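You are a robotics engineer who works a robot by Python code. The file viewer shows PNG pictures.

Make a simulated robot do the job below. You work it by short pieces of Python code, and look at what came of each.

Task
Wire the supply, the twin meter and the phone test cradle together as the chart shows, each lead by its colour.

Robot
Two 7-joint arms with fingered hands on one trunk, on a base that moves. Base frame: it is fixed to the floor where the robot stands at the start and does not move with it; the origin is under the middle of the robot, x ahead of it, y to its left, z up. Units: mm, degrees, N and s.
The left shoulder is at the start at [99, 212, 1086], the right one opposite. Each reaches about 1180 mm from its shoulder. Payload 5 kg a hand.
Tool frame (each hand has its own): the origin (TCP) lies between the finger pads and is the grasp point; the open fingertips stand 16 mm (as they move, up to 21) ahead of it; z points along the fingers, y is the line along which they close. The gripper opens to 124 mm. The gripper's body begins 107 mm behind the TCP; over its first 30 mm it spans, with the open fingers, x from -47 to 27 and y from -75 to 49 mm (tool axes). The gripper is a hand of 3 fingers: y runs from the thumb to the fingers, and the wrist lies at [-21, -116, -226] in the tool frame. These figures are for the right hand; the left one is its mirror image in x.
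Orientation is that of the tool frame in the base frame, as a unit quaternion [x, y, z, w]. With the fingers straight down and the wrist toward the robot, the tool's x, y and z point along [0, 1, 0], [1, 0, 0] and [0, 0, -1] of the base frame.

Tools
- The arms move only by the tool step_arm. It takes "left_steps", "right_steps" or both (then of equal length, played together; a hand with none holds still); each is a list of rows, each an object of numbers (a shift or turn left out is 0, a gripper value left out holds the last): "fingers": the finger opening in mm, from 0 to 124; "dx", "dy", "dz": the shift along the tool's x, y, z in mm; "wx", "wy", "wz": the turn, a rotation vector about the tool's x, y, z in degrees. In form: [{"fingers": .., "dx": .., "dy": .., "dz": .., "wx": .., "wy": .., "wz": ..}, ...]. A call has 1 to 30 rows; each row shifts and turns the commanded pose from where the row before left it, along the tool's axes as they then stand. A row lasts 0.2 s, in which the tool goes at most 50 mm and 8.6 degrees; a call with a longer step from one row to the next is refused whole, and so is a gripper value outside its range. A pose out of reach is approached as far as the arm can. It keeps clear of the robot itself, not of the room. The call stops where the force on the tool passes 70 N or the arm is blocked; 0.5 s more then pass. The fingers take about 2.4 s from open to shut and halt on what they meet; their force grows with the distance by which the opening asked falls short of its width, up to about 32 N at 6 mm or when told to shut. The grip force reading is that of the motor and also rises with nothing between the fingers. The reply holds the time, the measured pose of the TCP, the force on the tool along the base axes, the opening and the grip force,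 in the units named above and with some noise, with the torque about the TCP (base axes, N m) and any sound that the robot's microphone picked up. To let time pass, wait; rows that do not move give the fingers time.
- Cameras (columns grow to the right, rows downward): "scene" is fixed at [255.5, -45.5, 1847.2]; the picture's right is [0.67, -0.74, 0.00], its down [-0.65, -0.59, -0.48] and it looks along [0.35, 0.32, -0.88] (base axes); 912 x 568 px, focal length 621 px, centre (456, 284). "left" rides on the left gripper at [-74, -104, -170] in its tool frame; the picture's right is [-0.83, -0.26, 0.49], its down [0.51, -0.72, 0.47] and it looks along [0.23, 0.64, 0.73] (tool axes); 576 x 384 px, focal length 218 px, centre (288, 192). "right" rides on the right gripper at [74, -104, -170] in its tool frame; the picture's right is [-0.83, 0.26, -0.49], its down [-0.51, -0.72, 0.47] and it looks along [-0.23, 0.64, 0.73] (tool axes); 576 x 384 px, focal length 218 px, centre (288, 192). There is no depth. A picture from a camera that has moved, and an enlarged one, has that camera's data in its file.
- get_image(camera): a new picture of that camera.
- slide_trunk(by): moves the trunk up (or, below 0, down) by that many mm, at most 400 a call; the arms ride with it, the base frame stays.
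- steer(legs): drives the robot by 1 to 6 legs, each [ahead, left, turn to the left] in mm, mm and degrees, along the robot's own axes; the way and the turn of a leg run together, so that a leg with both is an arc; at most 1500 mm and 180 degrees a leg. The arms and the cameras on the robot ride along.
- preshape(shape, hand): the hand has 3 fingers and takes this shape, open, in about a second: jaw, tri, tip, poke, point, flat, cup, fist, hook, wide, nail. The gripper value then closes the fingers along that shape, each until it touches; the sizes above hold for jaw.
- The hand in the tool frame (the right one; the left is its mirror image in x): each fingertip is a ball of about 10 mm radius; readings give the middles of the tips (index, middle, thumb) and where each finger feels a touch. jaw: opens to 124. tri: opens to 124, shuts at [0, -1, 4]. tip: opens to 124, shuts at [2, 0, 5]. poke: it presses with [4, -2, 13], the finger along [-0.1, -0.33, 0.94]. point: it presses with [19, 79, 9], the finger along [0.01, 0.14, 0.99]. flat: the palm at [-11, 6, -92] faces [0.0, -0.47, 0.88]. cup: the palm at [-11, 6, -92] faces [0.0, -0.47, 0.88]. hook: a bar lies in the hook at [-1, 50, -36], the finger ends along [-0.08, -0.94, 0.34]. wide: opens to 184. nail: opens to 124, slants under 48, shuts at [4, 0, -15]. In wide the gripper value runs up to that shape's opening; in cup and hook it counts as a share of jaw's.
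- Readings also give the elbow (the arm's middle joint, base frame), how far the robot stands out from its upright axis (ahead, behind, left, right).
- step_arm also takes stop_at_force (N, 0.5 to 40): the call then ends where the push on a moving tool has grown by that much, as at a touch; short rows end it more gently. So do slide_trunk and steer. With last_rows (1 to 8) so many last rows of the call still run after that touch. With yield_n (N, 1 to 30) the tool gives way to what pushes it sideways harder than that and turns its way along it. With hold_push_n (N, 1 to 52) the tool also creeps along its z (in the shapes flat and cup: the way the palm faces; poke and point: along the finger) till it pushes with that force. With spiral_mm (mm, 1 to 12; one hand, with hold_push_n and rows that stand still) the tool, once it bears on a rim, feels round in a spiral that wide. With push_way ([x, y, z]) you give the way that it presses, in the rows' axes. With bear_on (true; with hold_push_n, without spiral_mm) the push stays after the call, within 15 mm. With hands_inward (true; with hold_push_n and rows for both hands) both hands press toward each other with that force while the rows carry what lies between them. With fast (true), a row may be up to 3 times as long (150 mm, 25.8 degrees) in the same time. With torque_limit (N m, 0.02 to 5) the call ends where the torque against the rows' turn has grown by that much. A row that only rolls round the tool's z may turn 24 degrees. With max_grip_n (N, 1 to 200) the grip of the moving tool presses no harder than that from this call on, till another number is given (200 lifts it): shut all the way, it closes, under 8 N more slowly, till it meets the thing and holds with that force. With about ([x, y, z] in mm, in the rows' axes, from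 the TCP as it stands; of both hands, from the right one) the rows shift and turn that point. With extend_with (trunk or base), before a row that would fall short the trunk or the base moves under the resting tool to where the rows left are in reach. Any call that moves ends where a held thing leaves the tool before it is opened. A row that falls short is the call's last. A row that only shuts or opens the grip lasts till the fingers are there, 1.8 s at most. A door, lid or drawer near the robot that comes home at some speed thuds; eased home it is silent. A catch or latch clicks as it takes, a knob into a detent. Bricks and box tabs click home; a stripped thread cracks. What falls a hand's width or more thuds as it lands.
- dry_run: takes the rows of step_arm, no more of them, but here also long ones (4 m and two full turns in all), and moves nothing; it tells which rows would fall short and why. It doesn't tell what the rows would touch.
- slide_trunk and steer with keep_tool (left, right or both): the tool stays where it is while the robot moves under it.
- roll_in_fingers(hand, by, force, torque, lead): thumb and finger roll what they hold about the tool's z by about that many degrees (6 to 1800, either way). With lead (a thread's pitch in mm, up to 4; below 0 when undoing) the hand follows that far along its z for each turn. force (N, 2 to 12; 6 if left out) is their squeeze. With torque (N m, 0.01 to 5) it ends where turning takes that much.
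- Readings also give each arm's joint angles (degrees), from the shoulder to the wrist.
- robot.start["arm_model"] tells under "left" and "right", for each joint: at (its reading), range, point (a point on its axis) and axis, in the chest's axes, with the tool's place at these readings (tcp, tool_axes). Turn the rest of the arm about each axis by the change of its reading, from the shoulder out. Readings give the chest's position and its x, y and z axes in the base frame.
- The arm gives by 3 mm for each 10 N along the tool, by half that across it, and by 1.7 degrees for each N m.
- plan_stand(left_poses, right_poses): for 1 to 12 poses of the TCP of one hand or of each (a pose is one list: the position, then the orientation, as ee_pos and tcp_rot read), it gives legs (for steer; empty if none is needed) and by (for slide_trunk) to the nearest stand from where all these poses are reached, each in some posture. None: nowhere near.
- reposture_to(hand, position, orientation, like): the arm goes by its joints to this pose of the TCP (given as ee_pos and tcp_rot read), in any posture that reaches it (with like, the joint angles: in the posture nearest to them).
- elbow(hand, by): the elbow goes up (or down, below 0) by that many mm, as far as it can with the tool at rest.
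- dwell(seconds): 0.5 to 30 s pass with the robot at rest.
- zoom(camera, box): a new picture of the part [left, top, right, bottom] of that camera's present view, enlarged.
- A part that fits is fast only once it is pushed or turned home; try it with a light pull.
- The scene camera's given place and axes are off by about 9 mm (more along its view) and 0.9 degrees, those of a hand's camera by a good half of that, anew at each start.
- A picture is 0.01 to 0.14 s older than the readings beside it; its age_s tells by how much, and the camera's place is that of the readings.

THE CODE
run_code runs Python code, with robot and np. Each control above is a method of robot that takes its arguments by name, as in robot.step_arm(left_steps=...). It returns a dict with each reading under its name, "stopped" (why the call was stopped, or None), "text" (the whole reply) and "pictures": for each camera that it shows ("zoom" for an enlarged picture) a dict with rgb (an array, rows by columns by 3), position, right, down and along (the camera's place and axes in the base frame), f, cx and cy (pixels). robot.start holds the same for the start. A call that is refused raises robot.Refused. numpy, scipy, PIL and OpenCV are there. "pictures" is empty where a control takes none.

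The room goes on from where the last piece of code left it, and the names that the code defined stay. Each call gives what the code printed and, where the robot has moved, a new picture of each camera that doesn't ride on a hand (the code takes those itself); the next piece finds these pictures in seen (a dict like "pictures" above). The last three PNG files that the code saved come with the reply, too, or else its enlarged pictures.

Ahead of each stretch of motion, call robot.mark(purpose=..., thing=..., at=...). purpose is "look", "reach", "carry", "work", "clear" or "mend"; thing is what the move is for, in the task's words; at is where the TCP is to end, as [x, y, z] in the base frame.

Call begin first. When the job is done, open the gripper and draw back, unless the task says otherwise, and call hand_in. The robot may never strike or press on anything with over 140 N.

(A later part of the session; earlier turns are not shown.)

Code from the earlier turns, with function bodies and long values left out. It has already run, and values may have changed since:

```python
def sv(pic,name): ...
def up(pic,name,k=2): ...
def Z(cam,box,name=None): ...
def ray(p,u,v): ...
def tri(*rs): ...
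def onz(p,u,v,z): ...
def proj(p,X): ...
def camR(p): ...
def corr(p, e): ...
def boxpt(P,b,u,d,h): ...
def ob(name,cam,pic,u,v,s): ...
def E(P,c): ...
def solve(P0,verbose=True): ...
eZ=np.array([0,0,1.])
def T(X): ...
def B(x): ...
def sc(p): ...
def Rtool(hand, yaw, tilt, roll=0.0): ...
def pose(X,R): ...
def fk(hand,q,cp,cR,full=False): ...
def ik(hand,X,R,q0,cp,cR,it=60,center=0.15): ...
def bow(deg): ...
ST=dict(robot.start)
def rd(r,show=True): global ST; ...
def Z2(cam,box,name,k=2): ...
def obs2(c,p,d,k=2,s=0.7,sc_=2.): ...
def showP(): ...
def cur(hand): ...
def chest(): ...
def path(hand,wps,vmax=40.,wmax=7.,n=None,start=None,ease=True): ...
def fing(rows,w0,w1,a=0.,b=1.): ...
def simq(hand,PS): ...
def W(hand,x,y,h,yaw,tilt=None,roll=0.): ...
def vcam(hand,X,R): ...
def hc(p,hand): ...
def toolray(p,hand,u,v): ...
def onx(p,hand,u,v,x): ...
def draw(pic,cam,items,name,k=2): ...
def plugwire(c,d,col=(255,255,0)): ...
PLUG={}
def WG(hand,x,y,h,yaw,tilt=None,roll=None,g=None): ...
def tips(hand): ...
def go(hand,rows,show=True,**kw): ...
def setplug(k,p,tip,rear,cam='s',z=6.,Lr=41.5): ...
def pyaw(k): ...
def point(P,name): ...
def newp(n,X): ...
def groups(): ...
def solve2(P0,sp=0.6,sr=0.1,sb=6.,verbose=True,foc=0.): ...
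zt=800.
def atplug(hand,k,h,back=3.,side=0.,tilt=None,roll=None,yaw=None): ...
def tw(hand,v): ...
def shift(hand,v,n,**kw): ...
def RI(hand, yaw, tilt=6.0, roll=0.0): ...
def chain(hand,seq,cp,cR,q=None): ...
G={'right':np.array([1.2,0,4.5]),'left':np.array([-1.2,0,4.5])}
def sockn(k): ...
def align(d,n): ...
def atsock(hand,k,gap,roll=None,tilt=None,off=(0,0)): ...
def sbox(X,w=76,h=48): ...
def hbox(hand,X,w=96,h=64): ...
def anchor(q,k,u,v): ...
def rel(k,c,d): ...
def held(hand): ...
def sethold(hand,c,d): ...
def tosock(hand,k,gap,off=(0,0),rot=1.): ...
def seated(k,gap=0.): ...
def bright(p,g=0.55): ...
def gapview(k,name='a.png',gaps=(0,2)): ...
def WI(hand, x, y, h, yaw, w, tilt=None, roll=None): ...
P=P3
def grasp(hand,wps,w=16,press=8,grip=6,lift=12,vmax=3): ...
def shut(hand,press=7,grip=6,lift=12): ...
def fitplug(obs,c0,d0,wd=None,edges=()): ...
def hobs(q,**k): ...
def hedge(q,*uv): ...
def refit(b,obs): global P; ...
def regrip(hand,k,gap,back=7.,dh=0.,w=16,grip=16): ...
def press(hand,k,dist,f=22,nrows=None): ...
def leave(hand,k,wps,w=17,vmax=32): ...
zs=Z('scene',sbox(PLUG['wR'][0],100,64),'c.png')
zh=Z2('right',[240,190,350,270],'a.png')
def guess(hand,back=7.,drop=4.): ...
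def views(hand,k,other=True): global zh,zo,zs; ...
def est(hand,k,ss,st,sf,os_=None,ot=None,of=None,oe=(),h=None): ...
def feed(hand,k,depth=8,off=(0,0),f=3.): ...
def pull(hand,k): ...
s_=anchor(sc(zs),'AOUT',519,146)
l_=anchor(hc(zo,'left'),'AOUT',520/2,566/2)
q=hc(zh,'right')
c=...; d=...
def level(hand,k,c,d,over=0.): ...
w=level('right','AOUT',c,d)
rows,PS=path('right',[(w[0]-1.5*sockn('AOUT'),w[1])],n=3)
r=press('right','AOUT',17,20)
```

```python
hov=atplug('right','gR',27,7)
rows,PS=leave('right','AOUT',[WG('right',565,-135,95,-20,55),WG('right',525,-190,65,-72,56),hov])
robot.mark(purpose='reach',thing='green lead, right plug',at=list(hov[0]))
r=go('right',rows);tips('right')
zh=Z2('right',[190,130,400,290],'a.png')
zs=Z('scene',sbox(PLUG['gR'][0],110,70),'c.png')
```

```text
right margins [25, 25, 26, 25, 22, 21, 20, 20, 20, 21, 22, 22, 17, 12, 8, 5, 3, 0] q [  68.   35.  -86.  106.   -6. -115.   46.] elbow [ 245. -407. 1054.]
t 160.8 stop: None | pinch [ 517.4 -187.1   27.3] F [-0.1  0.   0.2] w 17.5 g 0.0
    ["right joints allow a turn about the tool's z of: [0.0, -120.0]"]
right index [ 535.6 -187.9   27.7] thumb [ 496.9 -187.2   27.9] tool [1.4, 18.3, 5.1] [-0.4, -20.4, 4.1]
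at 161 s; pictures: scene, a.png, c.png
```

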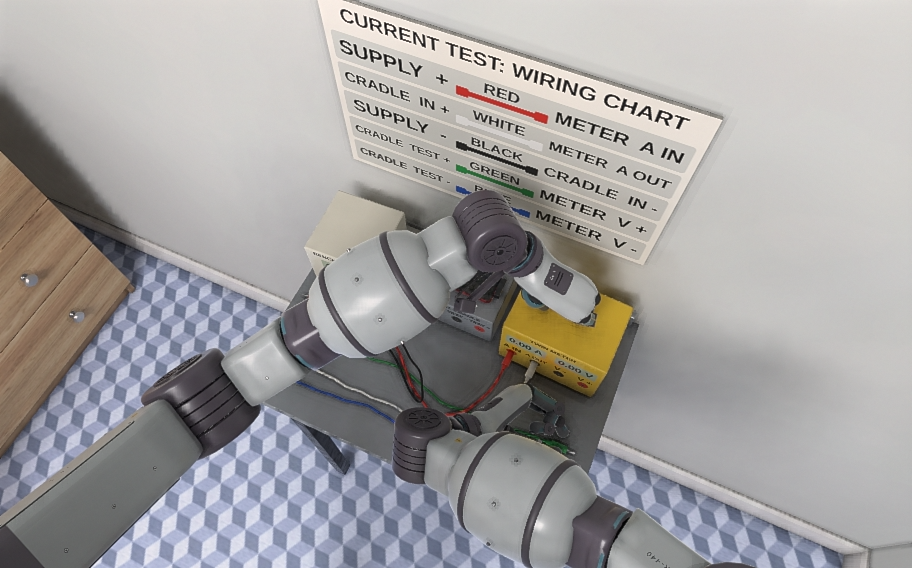

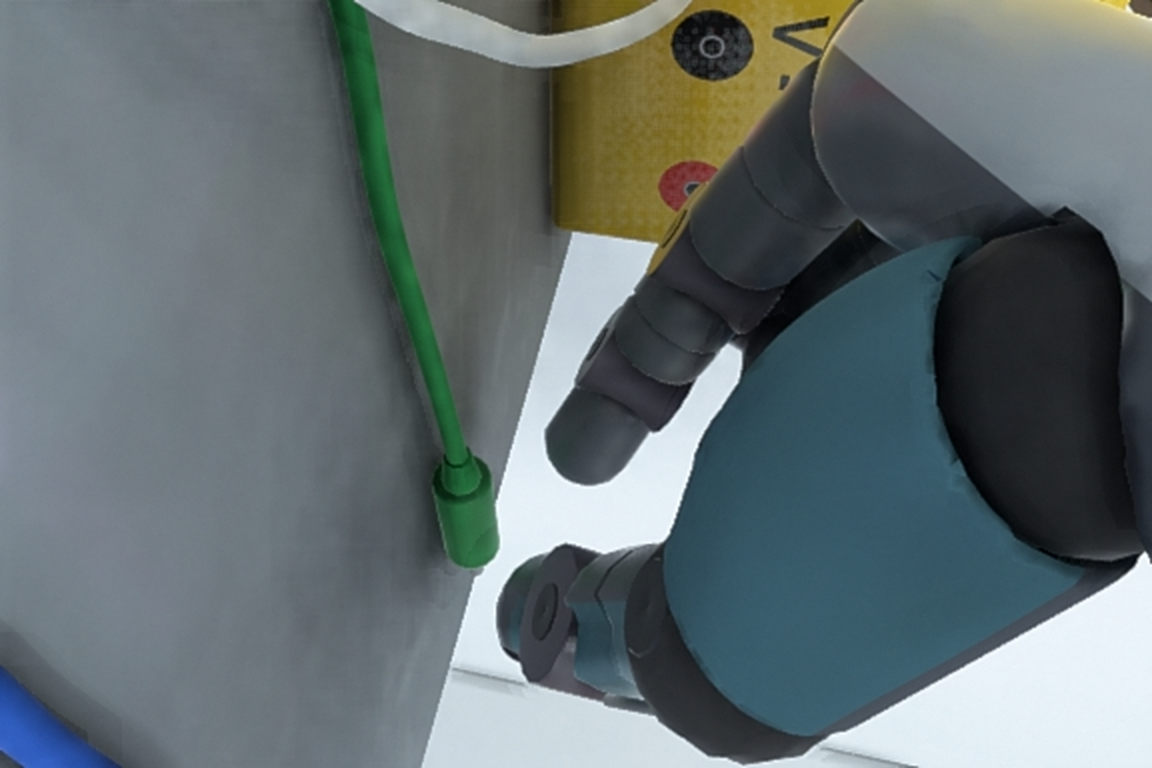

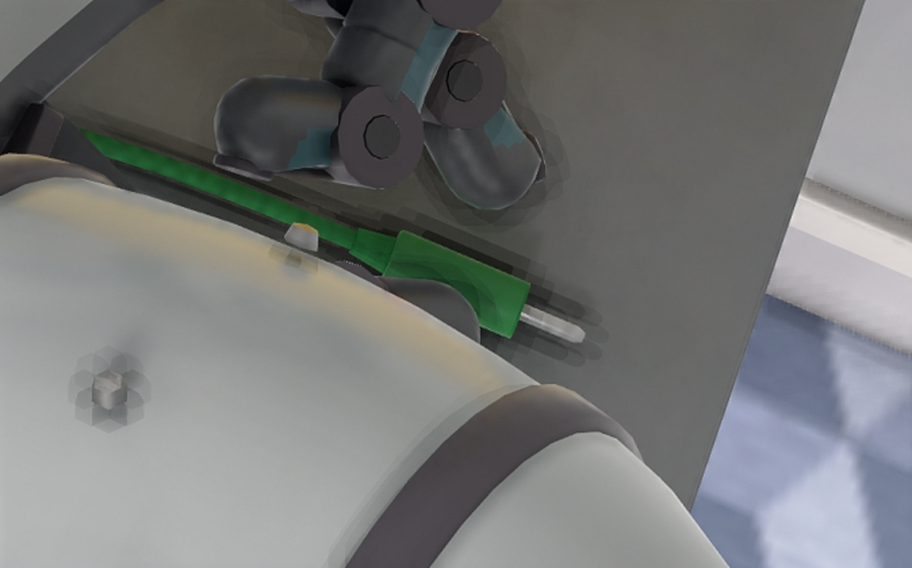

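```python
setplug('gR',zs,(585,338),(392,256))
def pick(hand,k,back=6.5,side=0.,yaw=None,tilt=None,roll=None):
    robot.mark(purpose='reach',thing='plug '+k,at=list(atplug(hand,k,10,back,side,tilt,roll,yaw)[0]))
    grasp(hand,[atplug(hand,k,20,back,side,tilt,roll,yaw),atplug(hand,k,3,back,side,tilt,roll,yaw)],w=17,vmax=3.5)
    X,R=cur(hand)
    if (X+R@G[hand])[2]-zt>12: print('too high');return False
    r=shut(hand);tp=ST[hand+'_fingertips'];ok=(tp[0][1]-tp[2][1])>23 and not r['stopped']
    if ok: sethold(hand,*guess(hand,back+1))
    print('held',ok);return ok
if pick('right','gR'):
    w=atsock('right','V+',8)
    rows,PS=path('right',[WG('right',520,-188,42,-84),WG('right',548,-195,52,-42),w],vmax=24,wmax=6);print(len(rows));simq('right',PS)
    robot.mark(purpose='carry',thing='green lead to METER V +',at=list(w[0]))
    r=go('right',rows);tips('right');rel('V+',*held('right'))
    views('right','V+')
```

```text
gR [ 515.5 -193.9    6. ] yaw -90.3 len 41.7
t 163.1 stop: stopped in row 8 (right hand): the force on the tool changed by as much as was asked; the commanded pose now lies on the row's line, as far along as the tool got | pinch [ 514.7 -188.1    9.9] F [ 0.  -0.5  2.2] w 15.7 g 0.1
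    ["right joints allow a turn about the tool's z of: [30.0, -130.0]", "stopped in row 8 (right hand): the force on the tool changed by as much as was asked; the commanded pose now lies on the row's line, as far along as the tool got", 'right_touch: [-, -, [3.8, -23.3, 15.2]]']
right index [ 533.  -188.6   10.4] thumb [ 494.6 -189.1   11.3] tool [1.4, 18.3, 5.1] [-1.5, -20.0, 4.1]
t 164.6 stop: None | pinch [ 514.7 -187.8    9.9] F [2.8 0.3 8.6] w 4.4 g 6.1
    ["right joints allow a turn about the tool's z of: [30.0, -160.0]", 'right_mean force: [0.57, 0.24, 6.97]', 'right_touch: [[5.1, 13.5, 13.7], -, [1.7, -3.6, 5.7]]']
right index [ 528.9 -188.9    8.9] thumb [ 502.8 -187.4   11.3] tool [2.3, 14.1, 6.4] [-0.4, -11.8, 3.1]
t 165.4 stop: None | pinch [ 515.3 -189.8   21.4] F [-0.1 -0.8  0.7] w 0.1 g 3.6
    ["right joints allow a turn about the tool's z of: [0.0, -130.0]", 'right_touch: [[3.7, 5.3, 7.6], -, [1.5, -6.0, 6.0]]']
right index [ 527.3 -191.3   19.8] thumb [ 501.2 -190.6   22.4] tool [2.3, 11.9, 6.9] [-0.8, -14.0, 4.3]
held True
19
right margins [3, 5, 7, 11, 14, 19, 24, 25, 24, 24, 24, 24, 25, 27, 28, 29, 31, 32, 34] q [ 74.  66. -92. 110. -41. -11.  42.] elbow [ 117. -584. 1188.]
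t 169.8 stop: None | pinch [ 576.7 -190.1   42.7] F [-0.2 -0.   0.4] w 2.1 g 2.7
    ["right joints allow a turn about the tool's z of: [290.0, -30.0]", 'right_touch: [[4.9, 5.3, 7.5], -, [4.8, -6.4, 8.1]]']
right index [ 577.3 -176.9   41.1] thumb [ 575.3 -203.4   42.8] tool [3.2, 13.1, 5.4] [0.9, -13.4, 3.7]
tip gap 9.1 left 0.9 up -1.3 | yaw -0.2 pitch -0.1
at 171 s; pictures: scene, a.png, b.png, c.png
```

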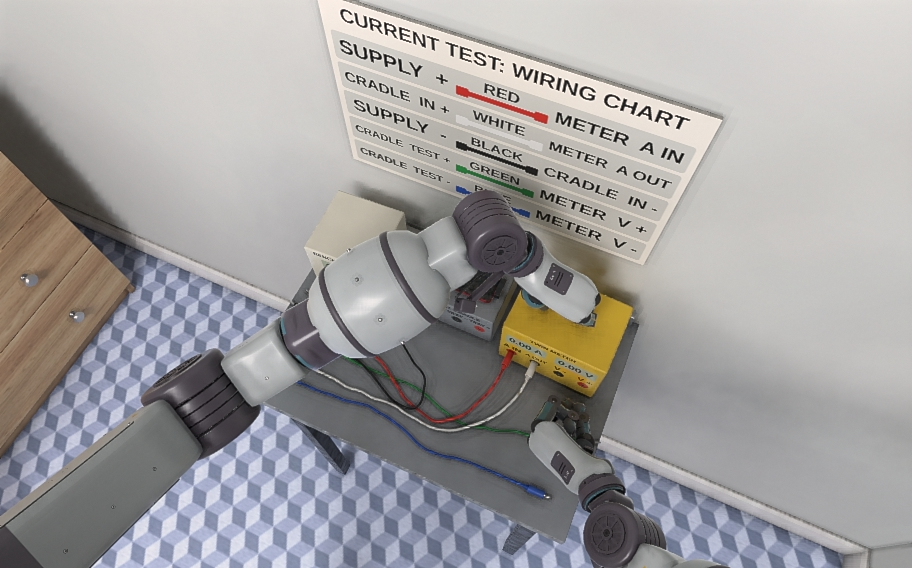

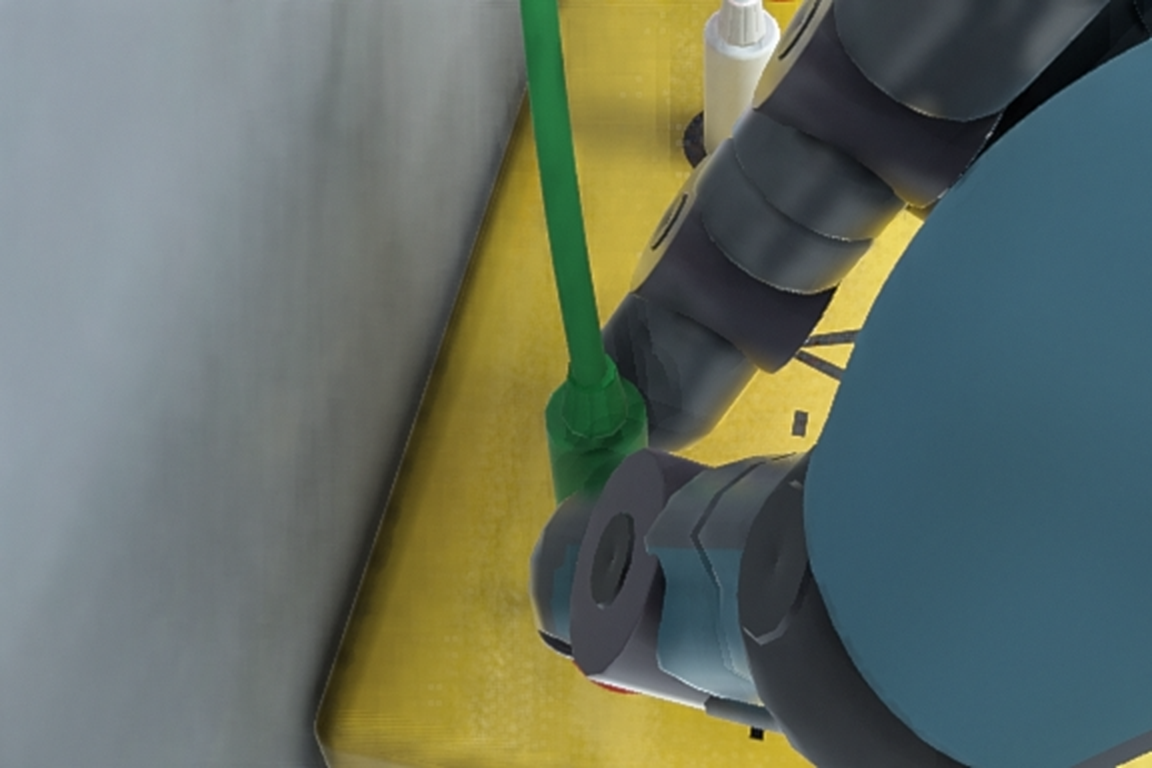

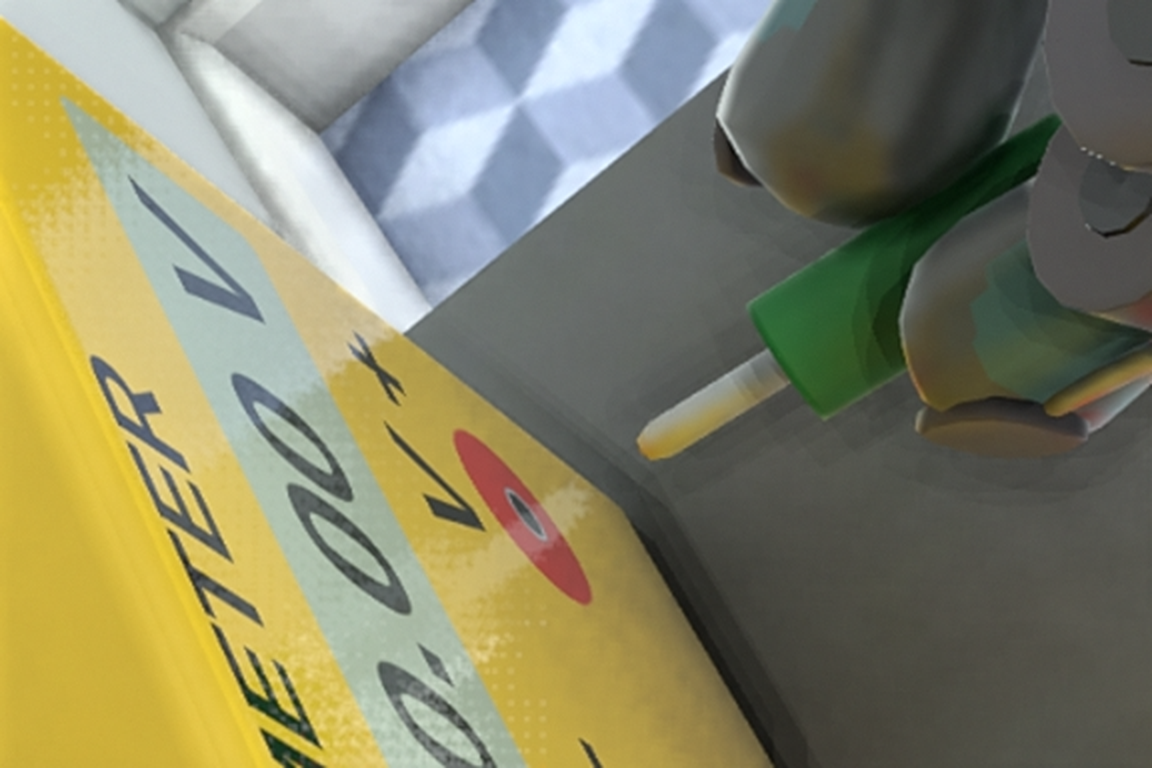

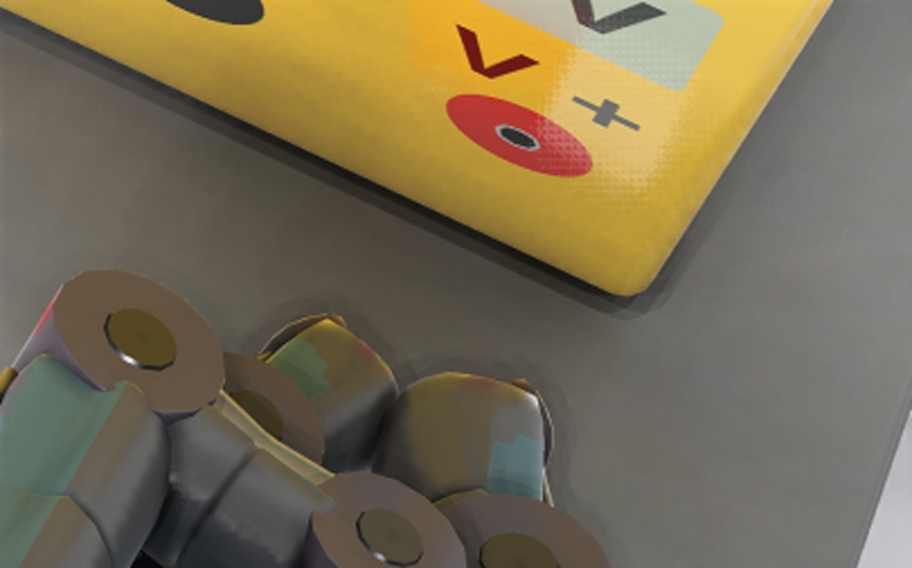

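```python
R3=robot.get_image(camera='right');rd(R3,False);up(R3['pictures']['right'],'a.png')
L3=robot.get_image(camera='left')['pictures']['left'];up(L3,'b.png')
zs=Z('scene',[400,340,640,490],'c.png')
print(R3['text'][:900])
```

```text
taken
at 171 s; pictures: a.png, b.png, c.png
```

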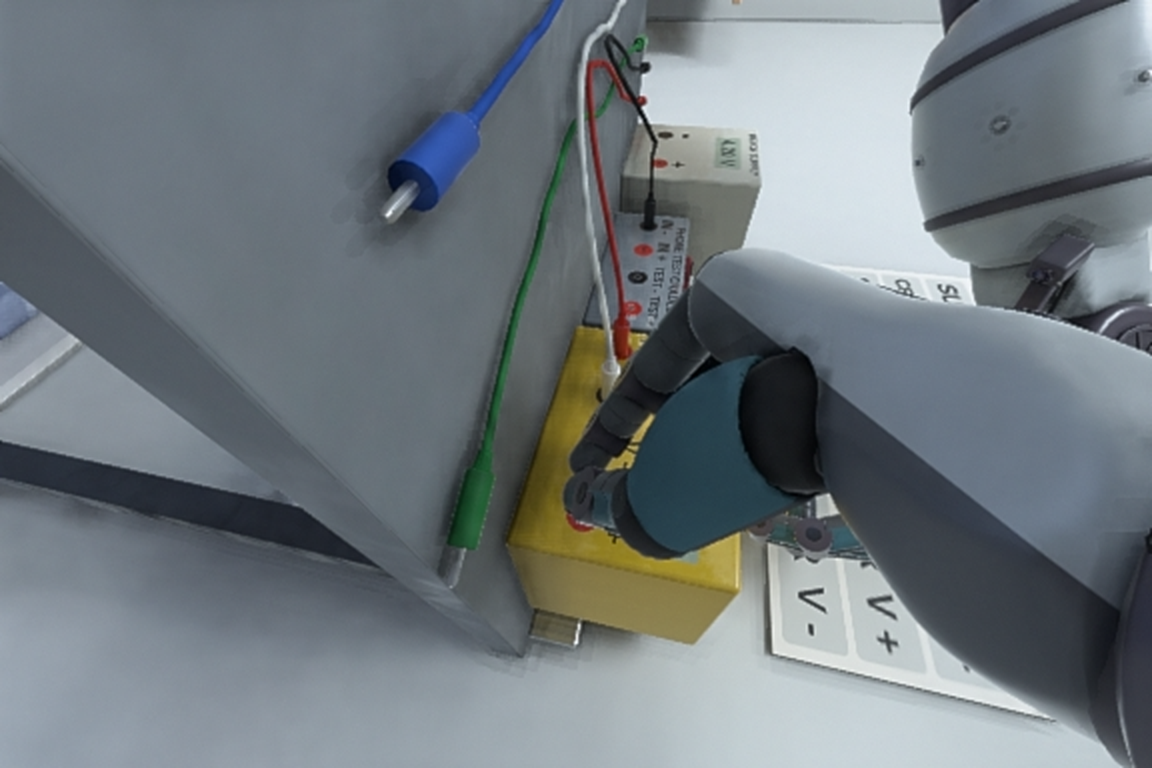

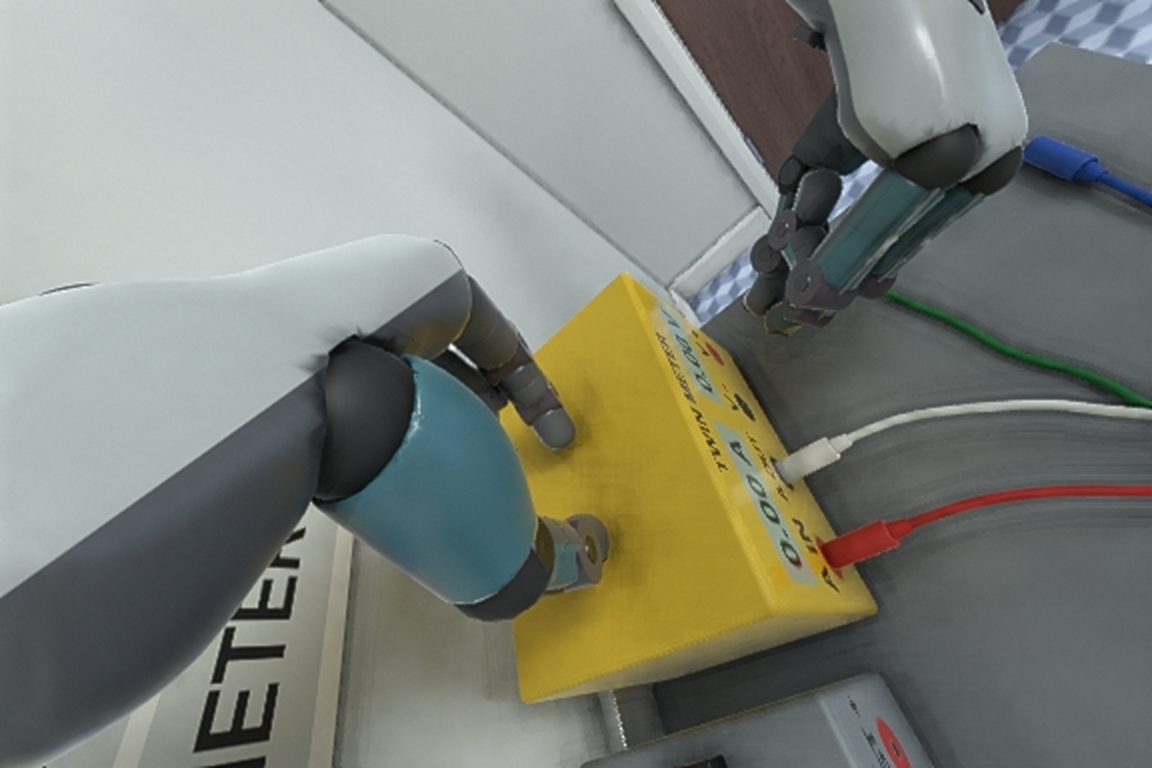

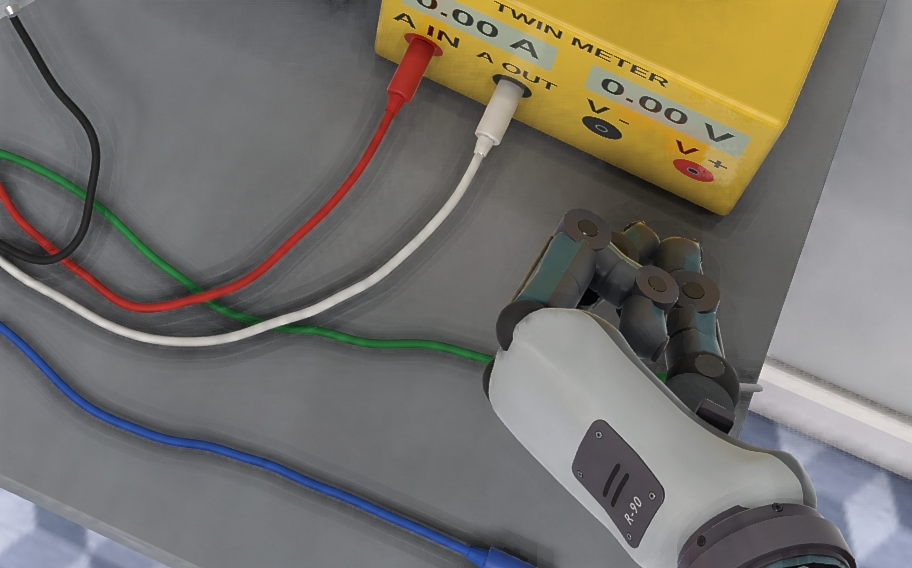

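```python
q=hc(R3['pictures']['right'],'right');s_=sc(zs)
print(T(onz(q,450/2,586/2,zt+6)),T(onz(q,486/2,447/2,zt+6)),T(onz(s_,762,388,zt+6)))
a=onz(s_,762,388,zt+6);b=onz(q,486/2,447/2,zt+6);a2=onz(q,450/2,586/2,zt+6);d=(a2-b)/np.linalg.norm(a2-b);PLUG['gR']=(a-27.5*d,d);print(T(PLUG['gR'][0]),pyaw('gR'))
hov=atplug('right','gR',26,7)
rows,PS=path('right',[WG('right',562,-200,52,-25),hov],vmax=25,wmax=6.5);fing(rows,0,17,0,0.3);simq('right',PS)
robot.mark(purpose='mend',thing='green lead, right plug',at=list(hov[0]))
r=go('right',rows);tips('right')
zh=Z2('right',[190,130,400,290],'a.png')
zs=Z('scene',sbox(PLUG['gR'][0],110,70),'c.png')
```

```text
[ 544.7 -256.9  806. ] [ 529.  -210.4  806. ] [ 550.1 -255.5  806. ]
[ 541.3 -229.5  806. ] -71.34878938862595
right margins [32, 30, 29, 27, 26, 25, 25, 25, 26, 27, 28, 24, 21] q [ 70.  46. -91. 113. -12. -94.  41.] elbow [ 209. -481. 1096.]
t 174.4 stop: None | pinch [ 539.7 -223.1   26.8] F [-0.1  0.7  0.2] w 17.3 g 0.1
    ["right joints allow a turn about the tool's z of: [190.0, -220.0]"]
right index [ 558.  -216.8   27.4] thumb [ 521.2 -229.9   27.3] tool [1.7, 19.4, 4.7] [-0.6, -19.6, 4.1]
at 174 s; pictures: scene, a.png, c.png
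```

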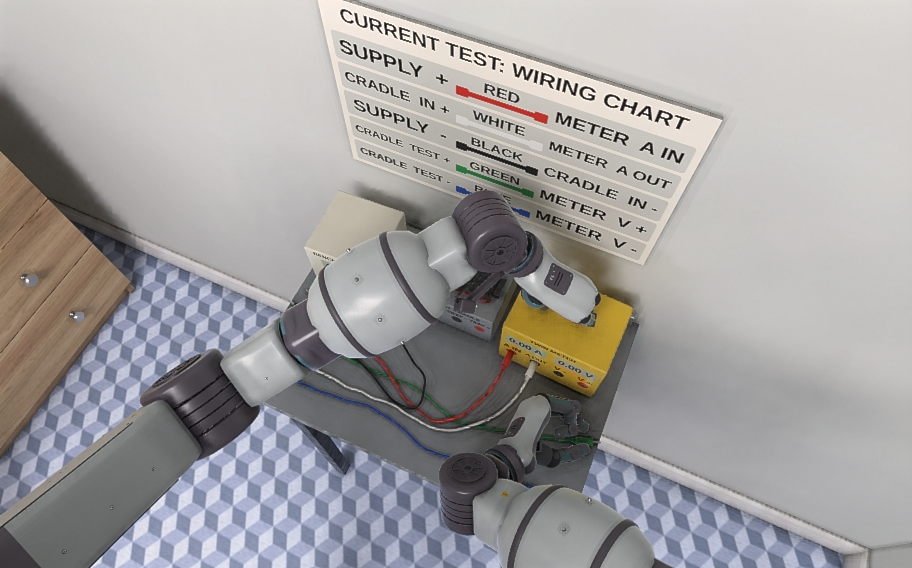

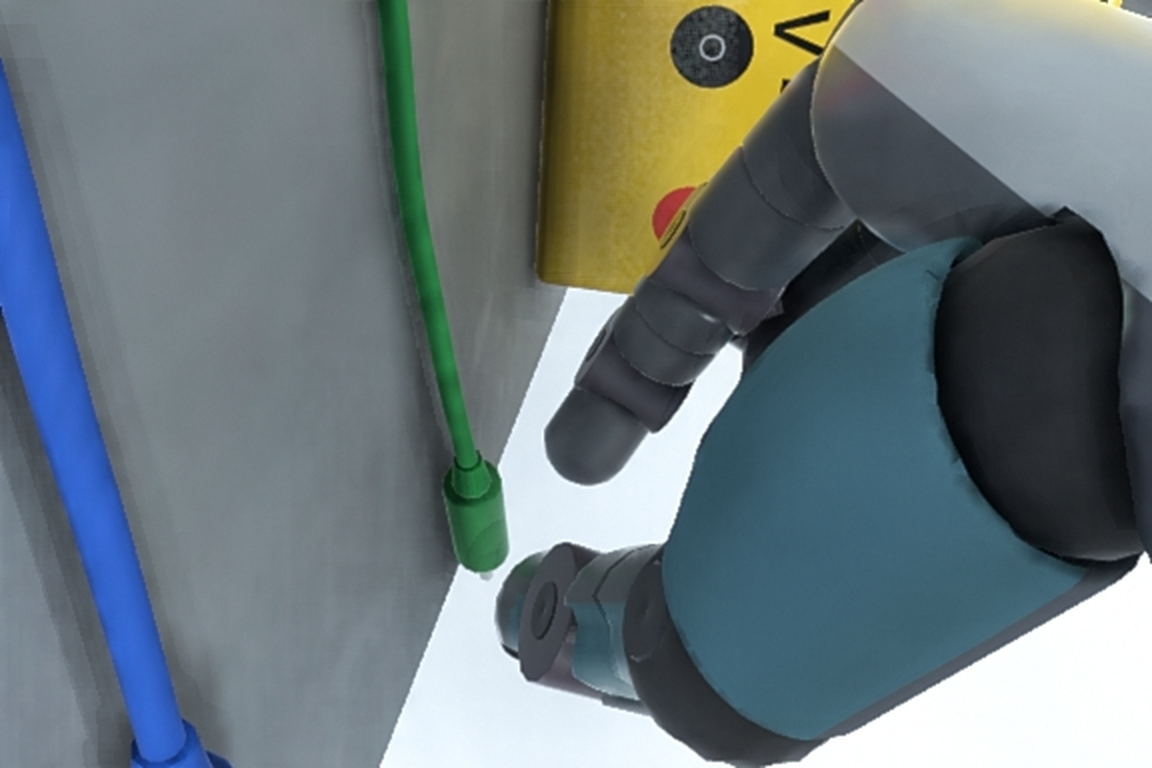

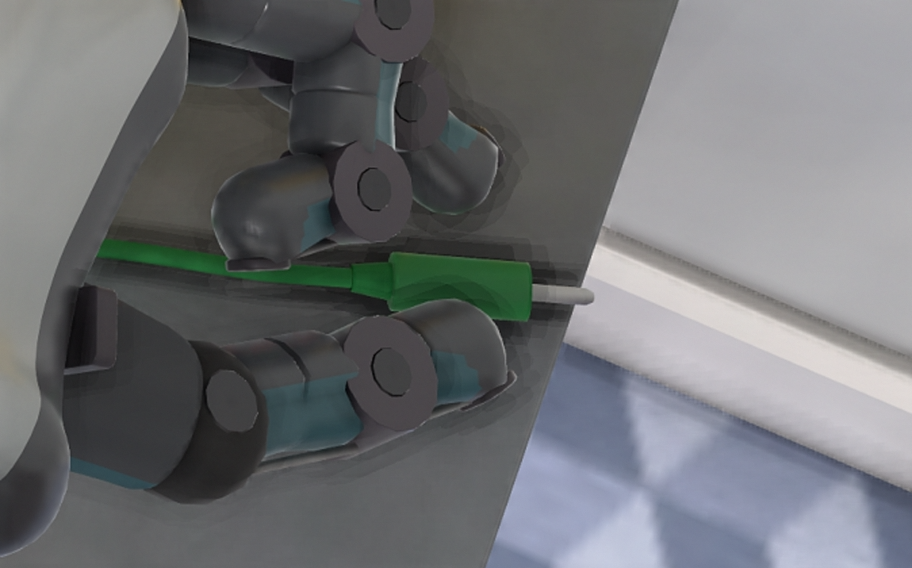

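```python
setplug('gR',zs,(594,297),(391,282))
def delta(hand):
    X,R=cur(hand);tp=ST[hand+'_fingertips'];tc=ST.get(hand+'_touch')
    return tp[0][1]-tp[2][1]
TILT=60
robot.mark(purpose='mend',thing='green lead, right plug',at=list(atplug('right','gR',10,7)[0]))
grasp('right',[atplug('right','gR',20,7),atplug('right','gR',3,7)],w=15,vmax=3.5)
shut('right',press=10,grip=6,lift=10)
zh=Z2('right',[225,180,345,275],'a.png')
r=go('right',[{'fingers':0},{},{}],max_grip_n=11);tips('right')
zh2=Z2('right',[225,180,345,275],'b.png')
```

```text
gR [ 541.  -229.8    6. ] yaw -71.0 len 41.7
t 176.4 stop: stopped in row 7 (right hand): the force on the tool changed by as much as was asked; the commanded pose now lies on the row's line, as far along as the tool got | pinch [ 539.3 -222.7    9.6] F [0.2 0.2 2. ] w 15.3 g 0.0
    ["right joints allow a turn about the tool's z of: [180.0, -210.0]", "stopped in row 7 (right hand): the force on the tool changed by as much as was asked; the commanded pose now lies on the row's line, as far along as the tool got", 'right_touch: [[8.0, 19.6, 14.0], -, -]']
right index [ 554.9 -217.4    9.3] thumb [ 520.9 -229.     9.9] tool [2.2, 16.5, 5.2] [0.2, -19.4, 3.8]
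t 177.9 stop: None | pinch [ 540.4 -221.6    8.8] F [ 2.1  0.8 10.9] w 5.9 g 5.9
    ["right joints allow a turn about the tool's z of: [180.0, -210.0]", 'right_mean force: [0.33, 0.86, 9.13]', 'right_touch: [[6.5, 14.9, 14.4], -, [2.8, -4.3, 5.0]]']
right index [ 554.2 -217.8    7.7] thumb [ 527.3 -225.2    9.1] tool [2.4, 14.2, 6.2] [0.6, -13.5, 3.1]
t 178.8 stop: None | pinch [ 539.7 -222.5   15.5] F [ 0.5 -0.2  0.1] w 3.9 g 3.3
    ["right joints allow a turn about the tool's z of: [180.0, -210.0]", 'right_touch: [[4.1, 4.7, 6.8], -, [2.9, -7.0, 5.2]]']
right index [ 551.3 -219.5   14.2] thumb [ 526.  -227.8   16.2] tool [2.4, 11.8, 6.3] [-0.2, -14.7, 4.3]
t 179.5 stop: None | pinch [ 539.7 -222.3   15.4] F [ 0.   0.  -0.5] w 4.1 g 5.1
    ["right joints allow a turn about the tool's z of: [180.0, -210.0]", 'right_mean force: [-0.06, 0.21, -0.25]', 'right_touch: [[3.7, 5.6, 6.6], -, [2.6, -5.3, 5.5]]']
right index [ 551.3 -219.3   14.1] thumb [ 527.  -226.5   15.6] tool [2.4, 11.8, 6.3] [0.6, -13.4, 3.9]
at 180 s; pictures: scene, a.png, b.png
```

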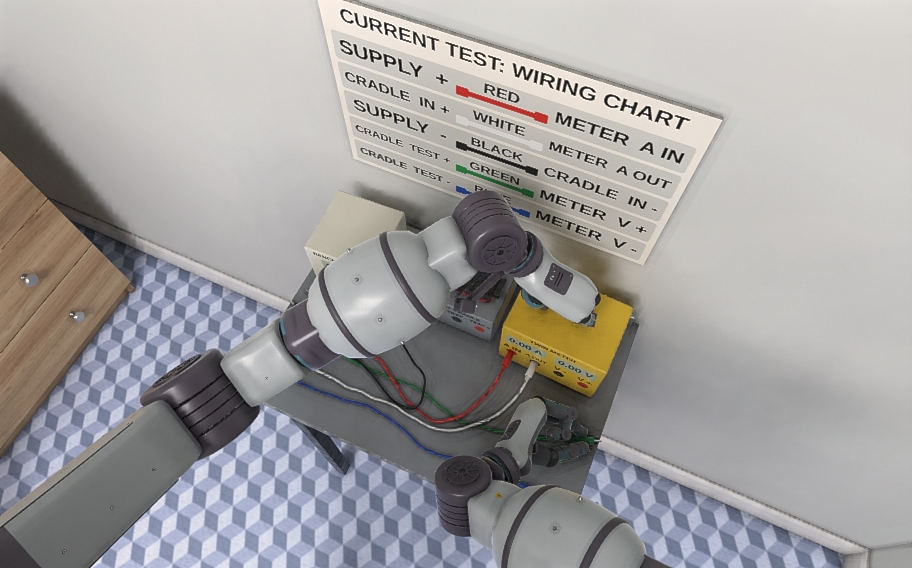

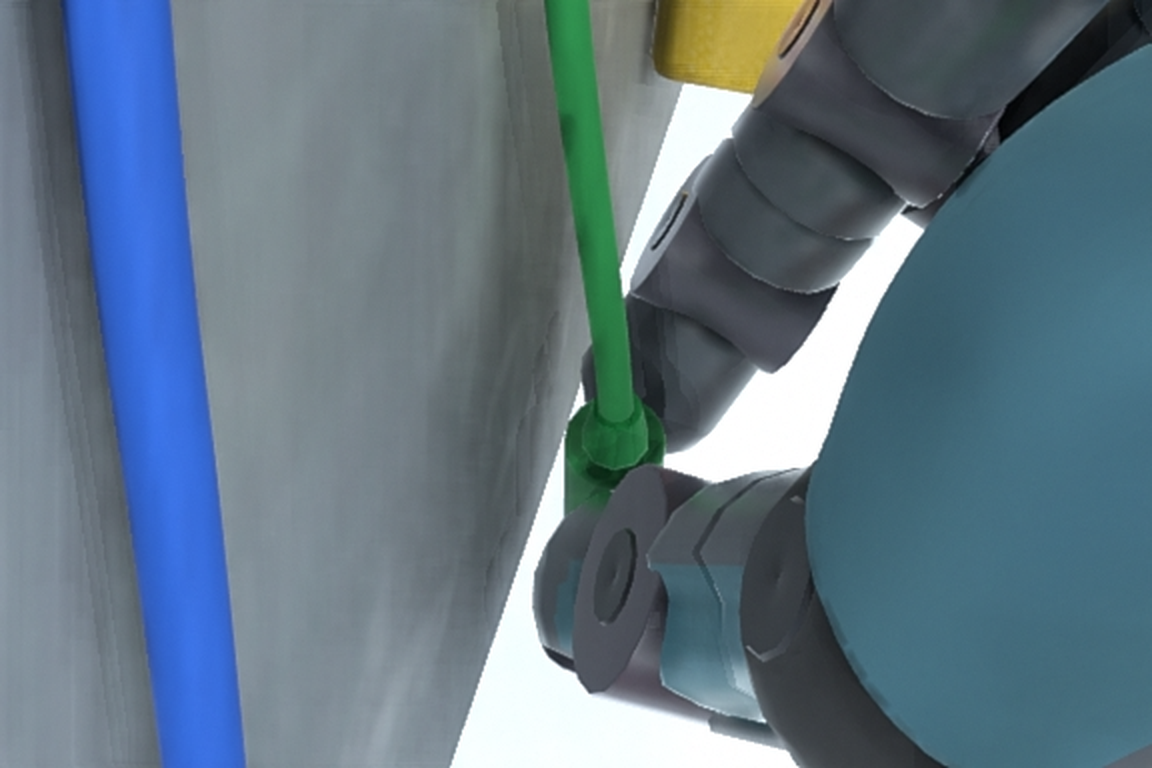

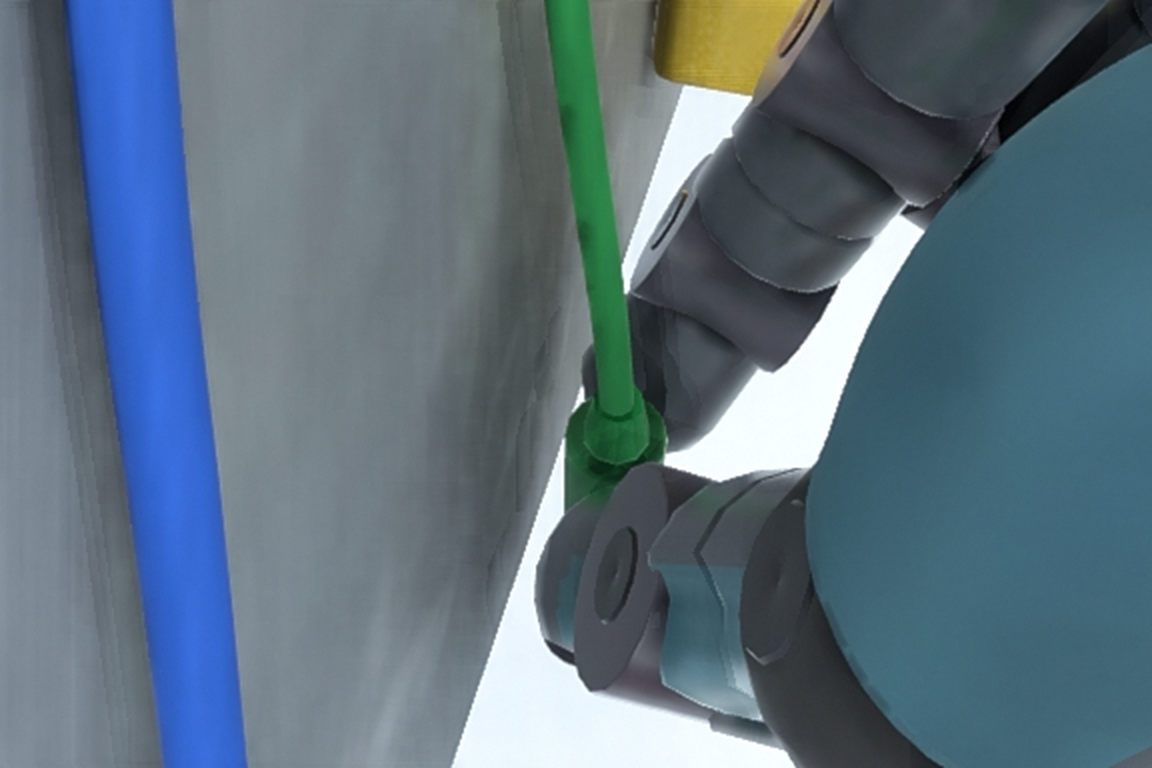

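```python
sethold('right',*guess('right',8,3.5))
w=atsock('right','V+',7)
rows,PS=path('right',[WG('right',545,-217,38,-62),WG('right',560,-200,48,-30),w],vmax=24,wmax=6.5);print(len(rows));simq('right',PS)
robot.mark(purpose='carry',thing='green lead to METER V +',at=list(w[0]))
r=go('right',rows);tips('right');rel('V+',*held('right'))
views('right','V+')
```

```text
13
right margins [21, 25, 27, 26, 26, 25, 25, 26, 28, 29, 31, 33, 34] q [ 73.  66. -92. 110. -49. -13.  48.] elbow [ 115. -583. 1185.]
t 182.7 stop: None | pinch [ 577.7 -191.5   43.1] F [ 0.1 -0.1 -0.7] w 3.6 g 4.4
    ["right joints allow a turn about the tool's z of: [290.0, -30.0]", 'right_touch: [[4.1, 5.1, 6.2], -, [3.5, -5.9, 4.9]]']
right index [ 579.3 -179.6   41.8] thumb [ 575.6 -204.5   44.4] tool [2.4, 11.8, 6.3] [0.1, -13.1, 2.4]
tip gap 7.6 left 0.1 up -0.1 | yaw 0.3 pitch 0.2
at 183 s; pictures: scene, a.png, b.png, c.png
```

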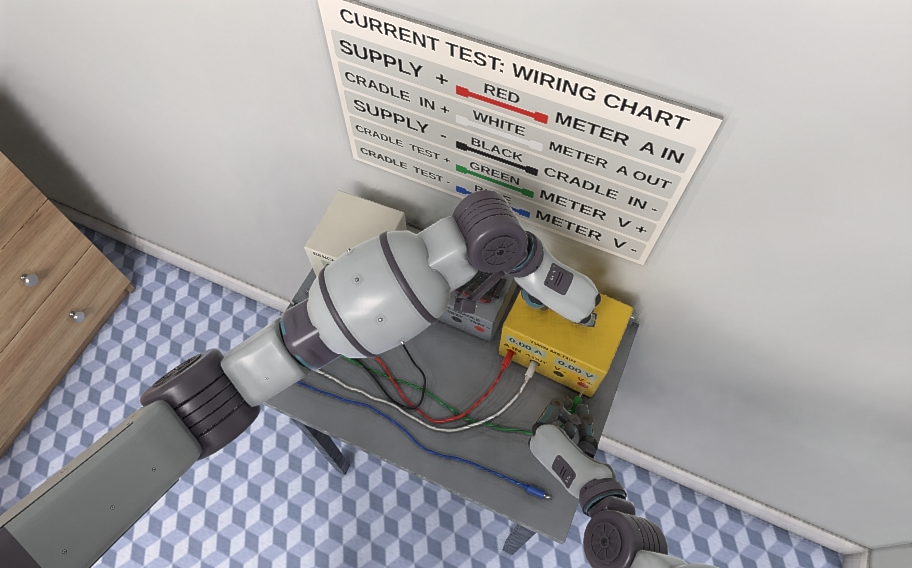

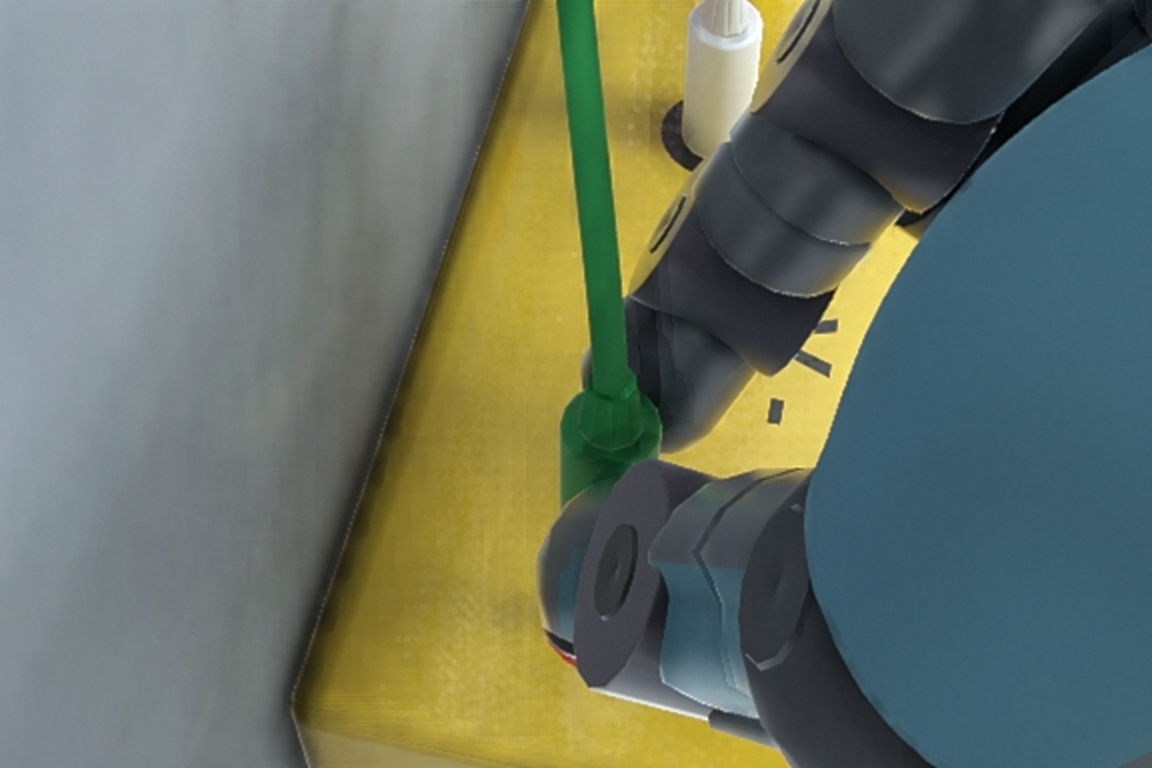

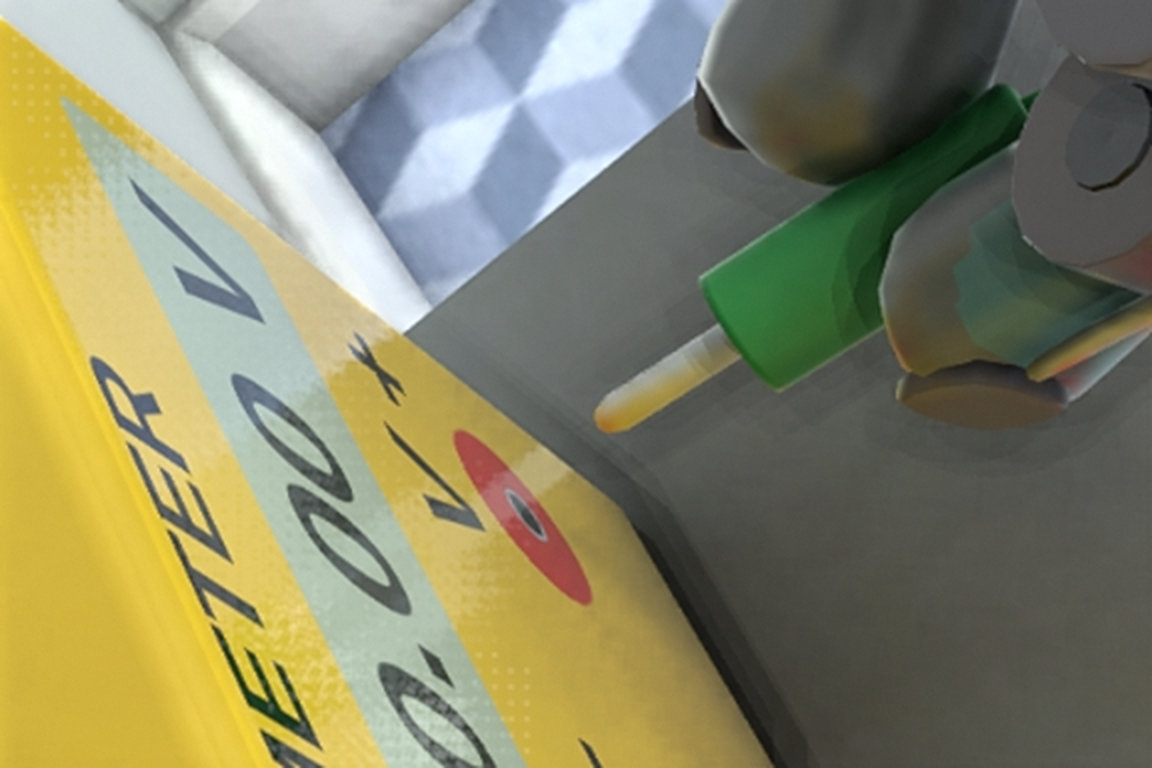

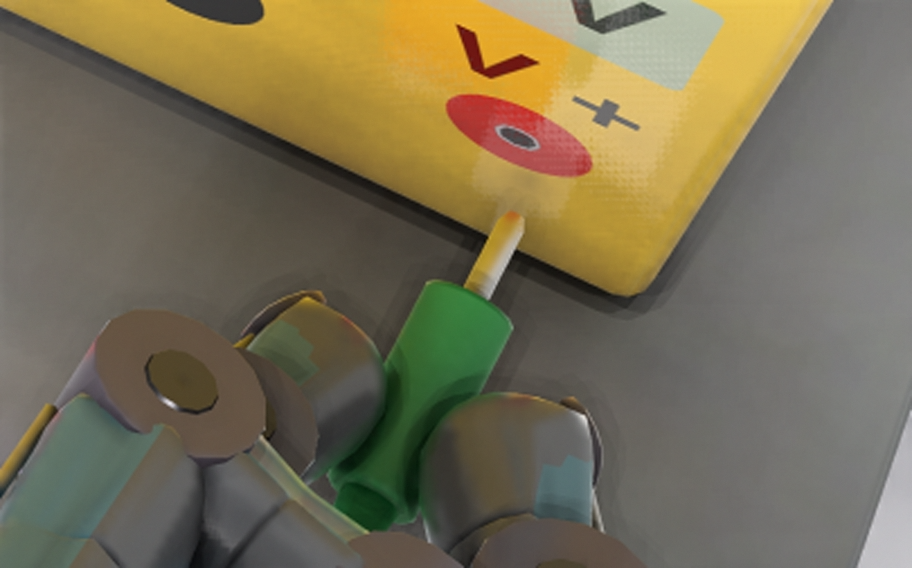

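```python
est('right','V+',(517,137),(517,212),(470,304),(523,514),(597,423),(738,335),h=dict(end=(613,381),rear=(611,426)))
feed('right','V+',depth=8,f=4)
views('right','V+')
```

```text
anchor px [-3.1  2.4] mm [-0.4  0.3]
anchor px [8.6 8.1] mm [1.6 1.5]
plug centre [ 583.7 -194.4   39.2] tip [ 611.  -197.7   39.8] yaw -7.0 pitch 1.3 res [-0.9  0.9 -0.4  0.5 -0.5  0.1 -1.7  0.2 -0.2 -0.1 -0.1 -0.3]
tip gap 9.4 left -3.4 up -0.0 | yaw -3.4 pitch 1.3
t 185.2 stop: stopped in row 8 (right hand): the force on the tool changed by as much as was asked; the commanded pose now lies on the row's line, as far along as the tool got | pinch [ 591.1 -191.7   44.2] F [-0.7 -0.1 -0.9] w 4.8 g 8.6
    ["right joints allow a turn about the tool's z of: [300.0, -30.0]", "stopped in row 8 (right hand): the force on the tool changed by as much as was asked; the commanded pose now lies on the row's line, as far along as the tool got", 'right_touch: [[5.3, 4.7, 5.4], -, [4.8, -5.7, 4.9]]']
right index [ 592.1 -179.8   42.9] thumb [ 589.9 -204.9   45.4] tool [2.4, 11.8, 6.3] [0.1, -13.1, 2.4]
tip gap -4.2 left -0.8 up 0.2 | yaw -0.1 pitch -0.1
at 185 s; pictures: scene, a.png, b.png, c.png
```

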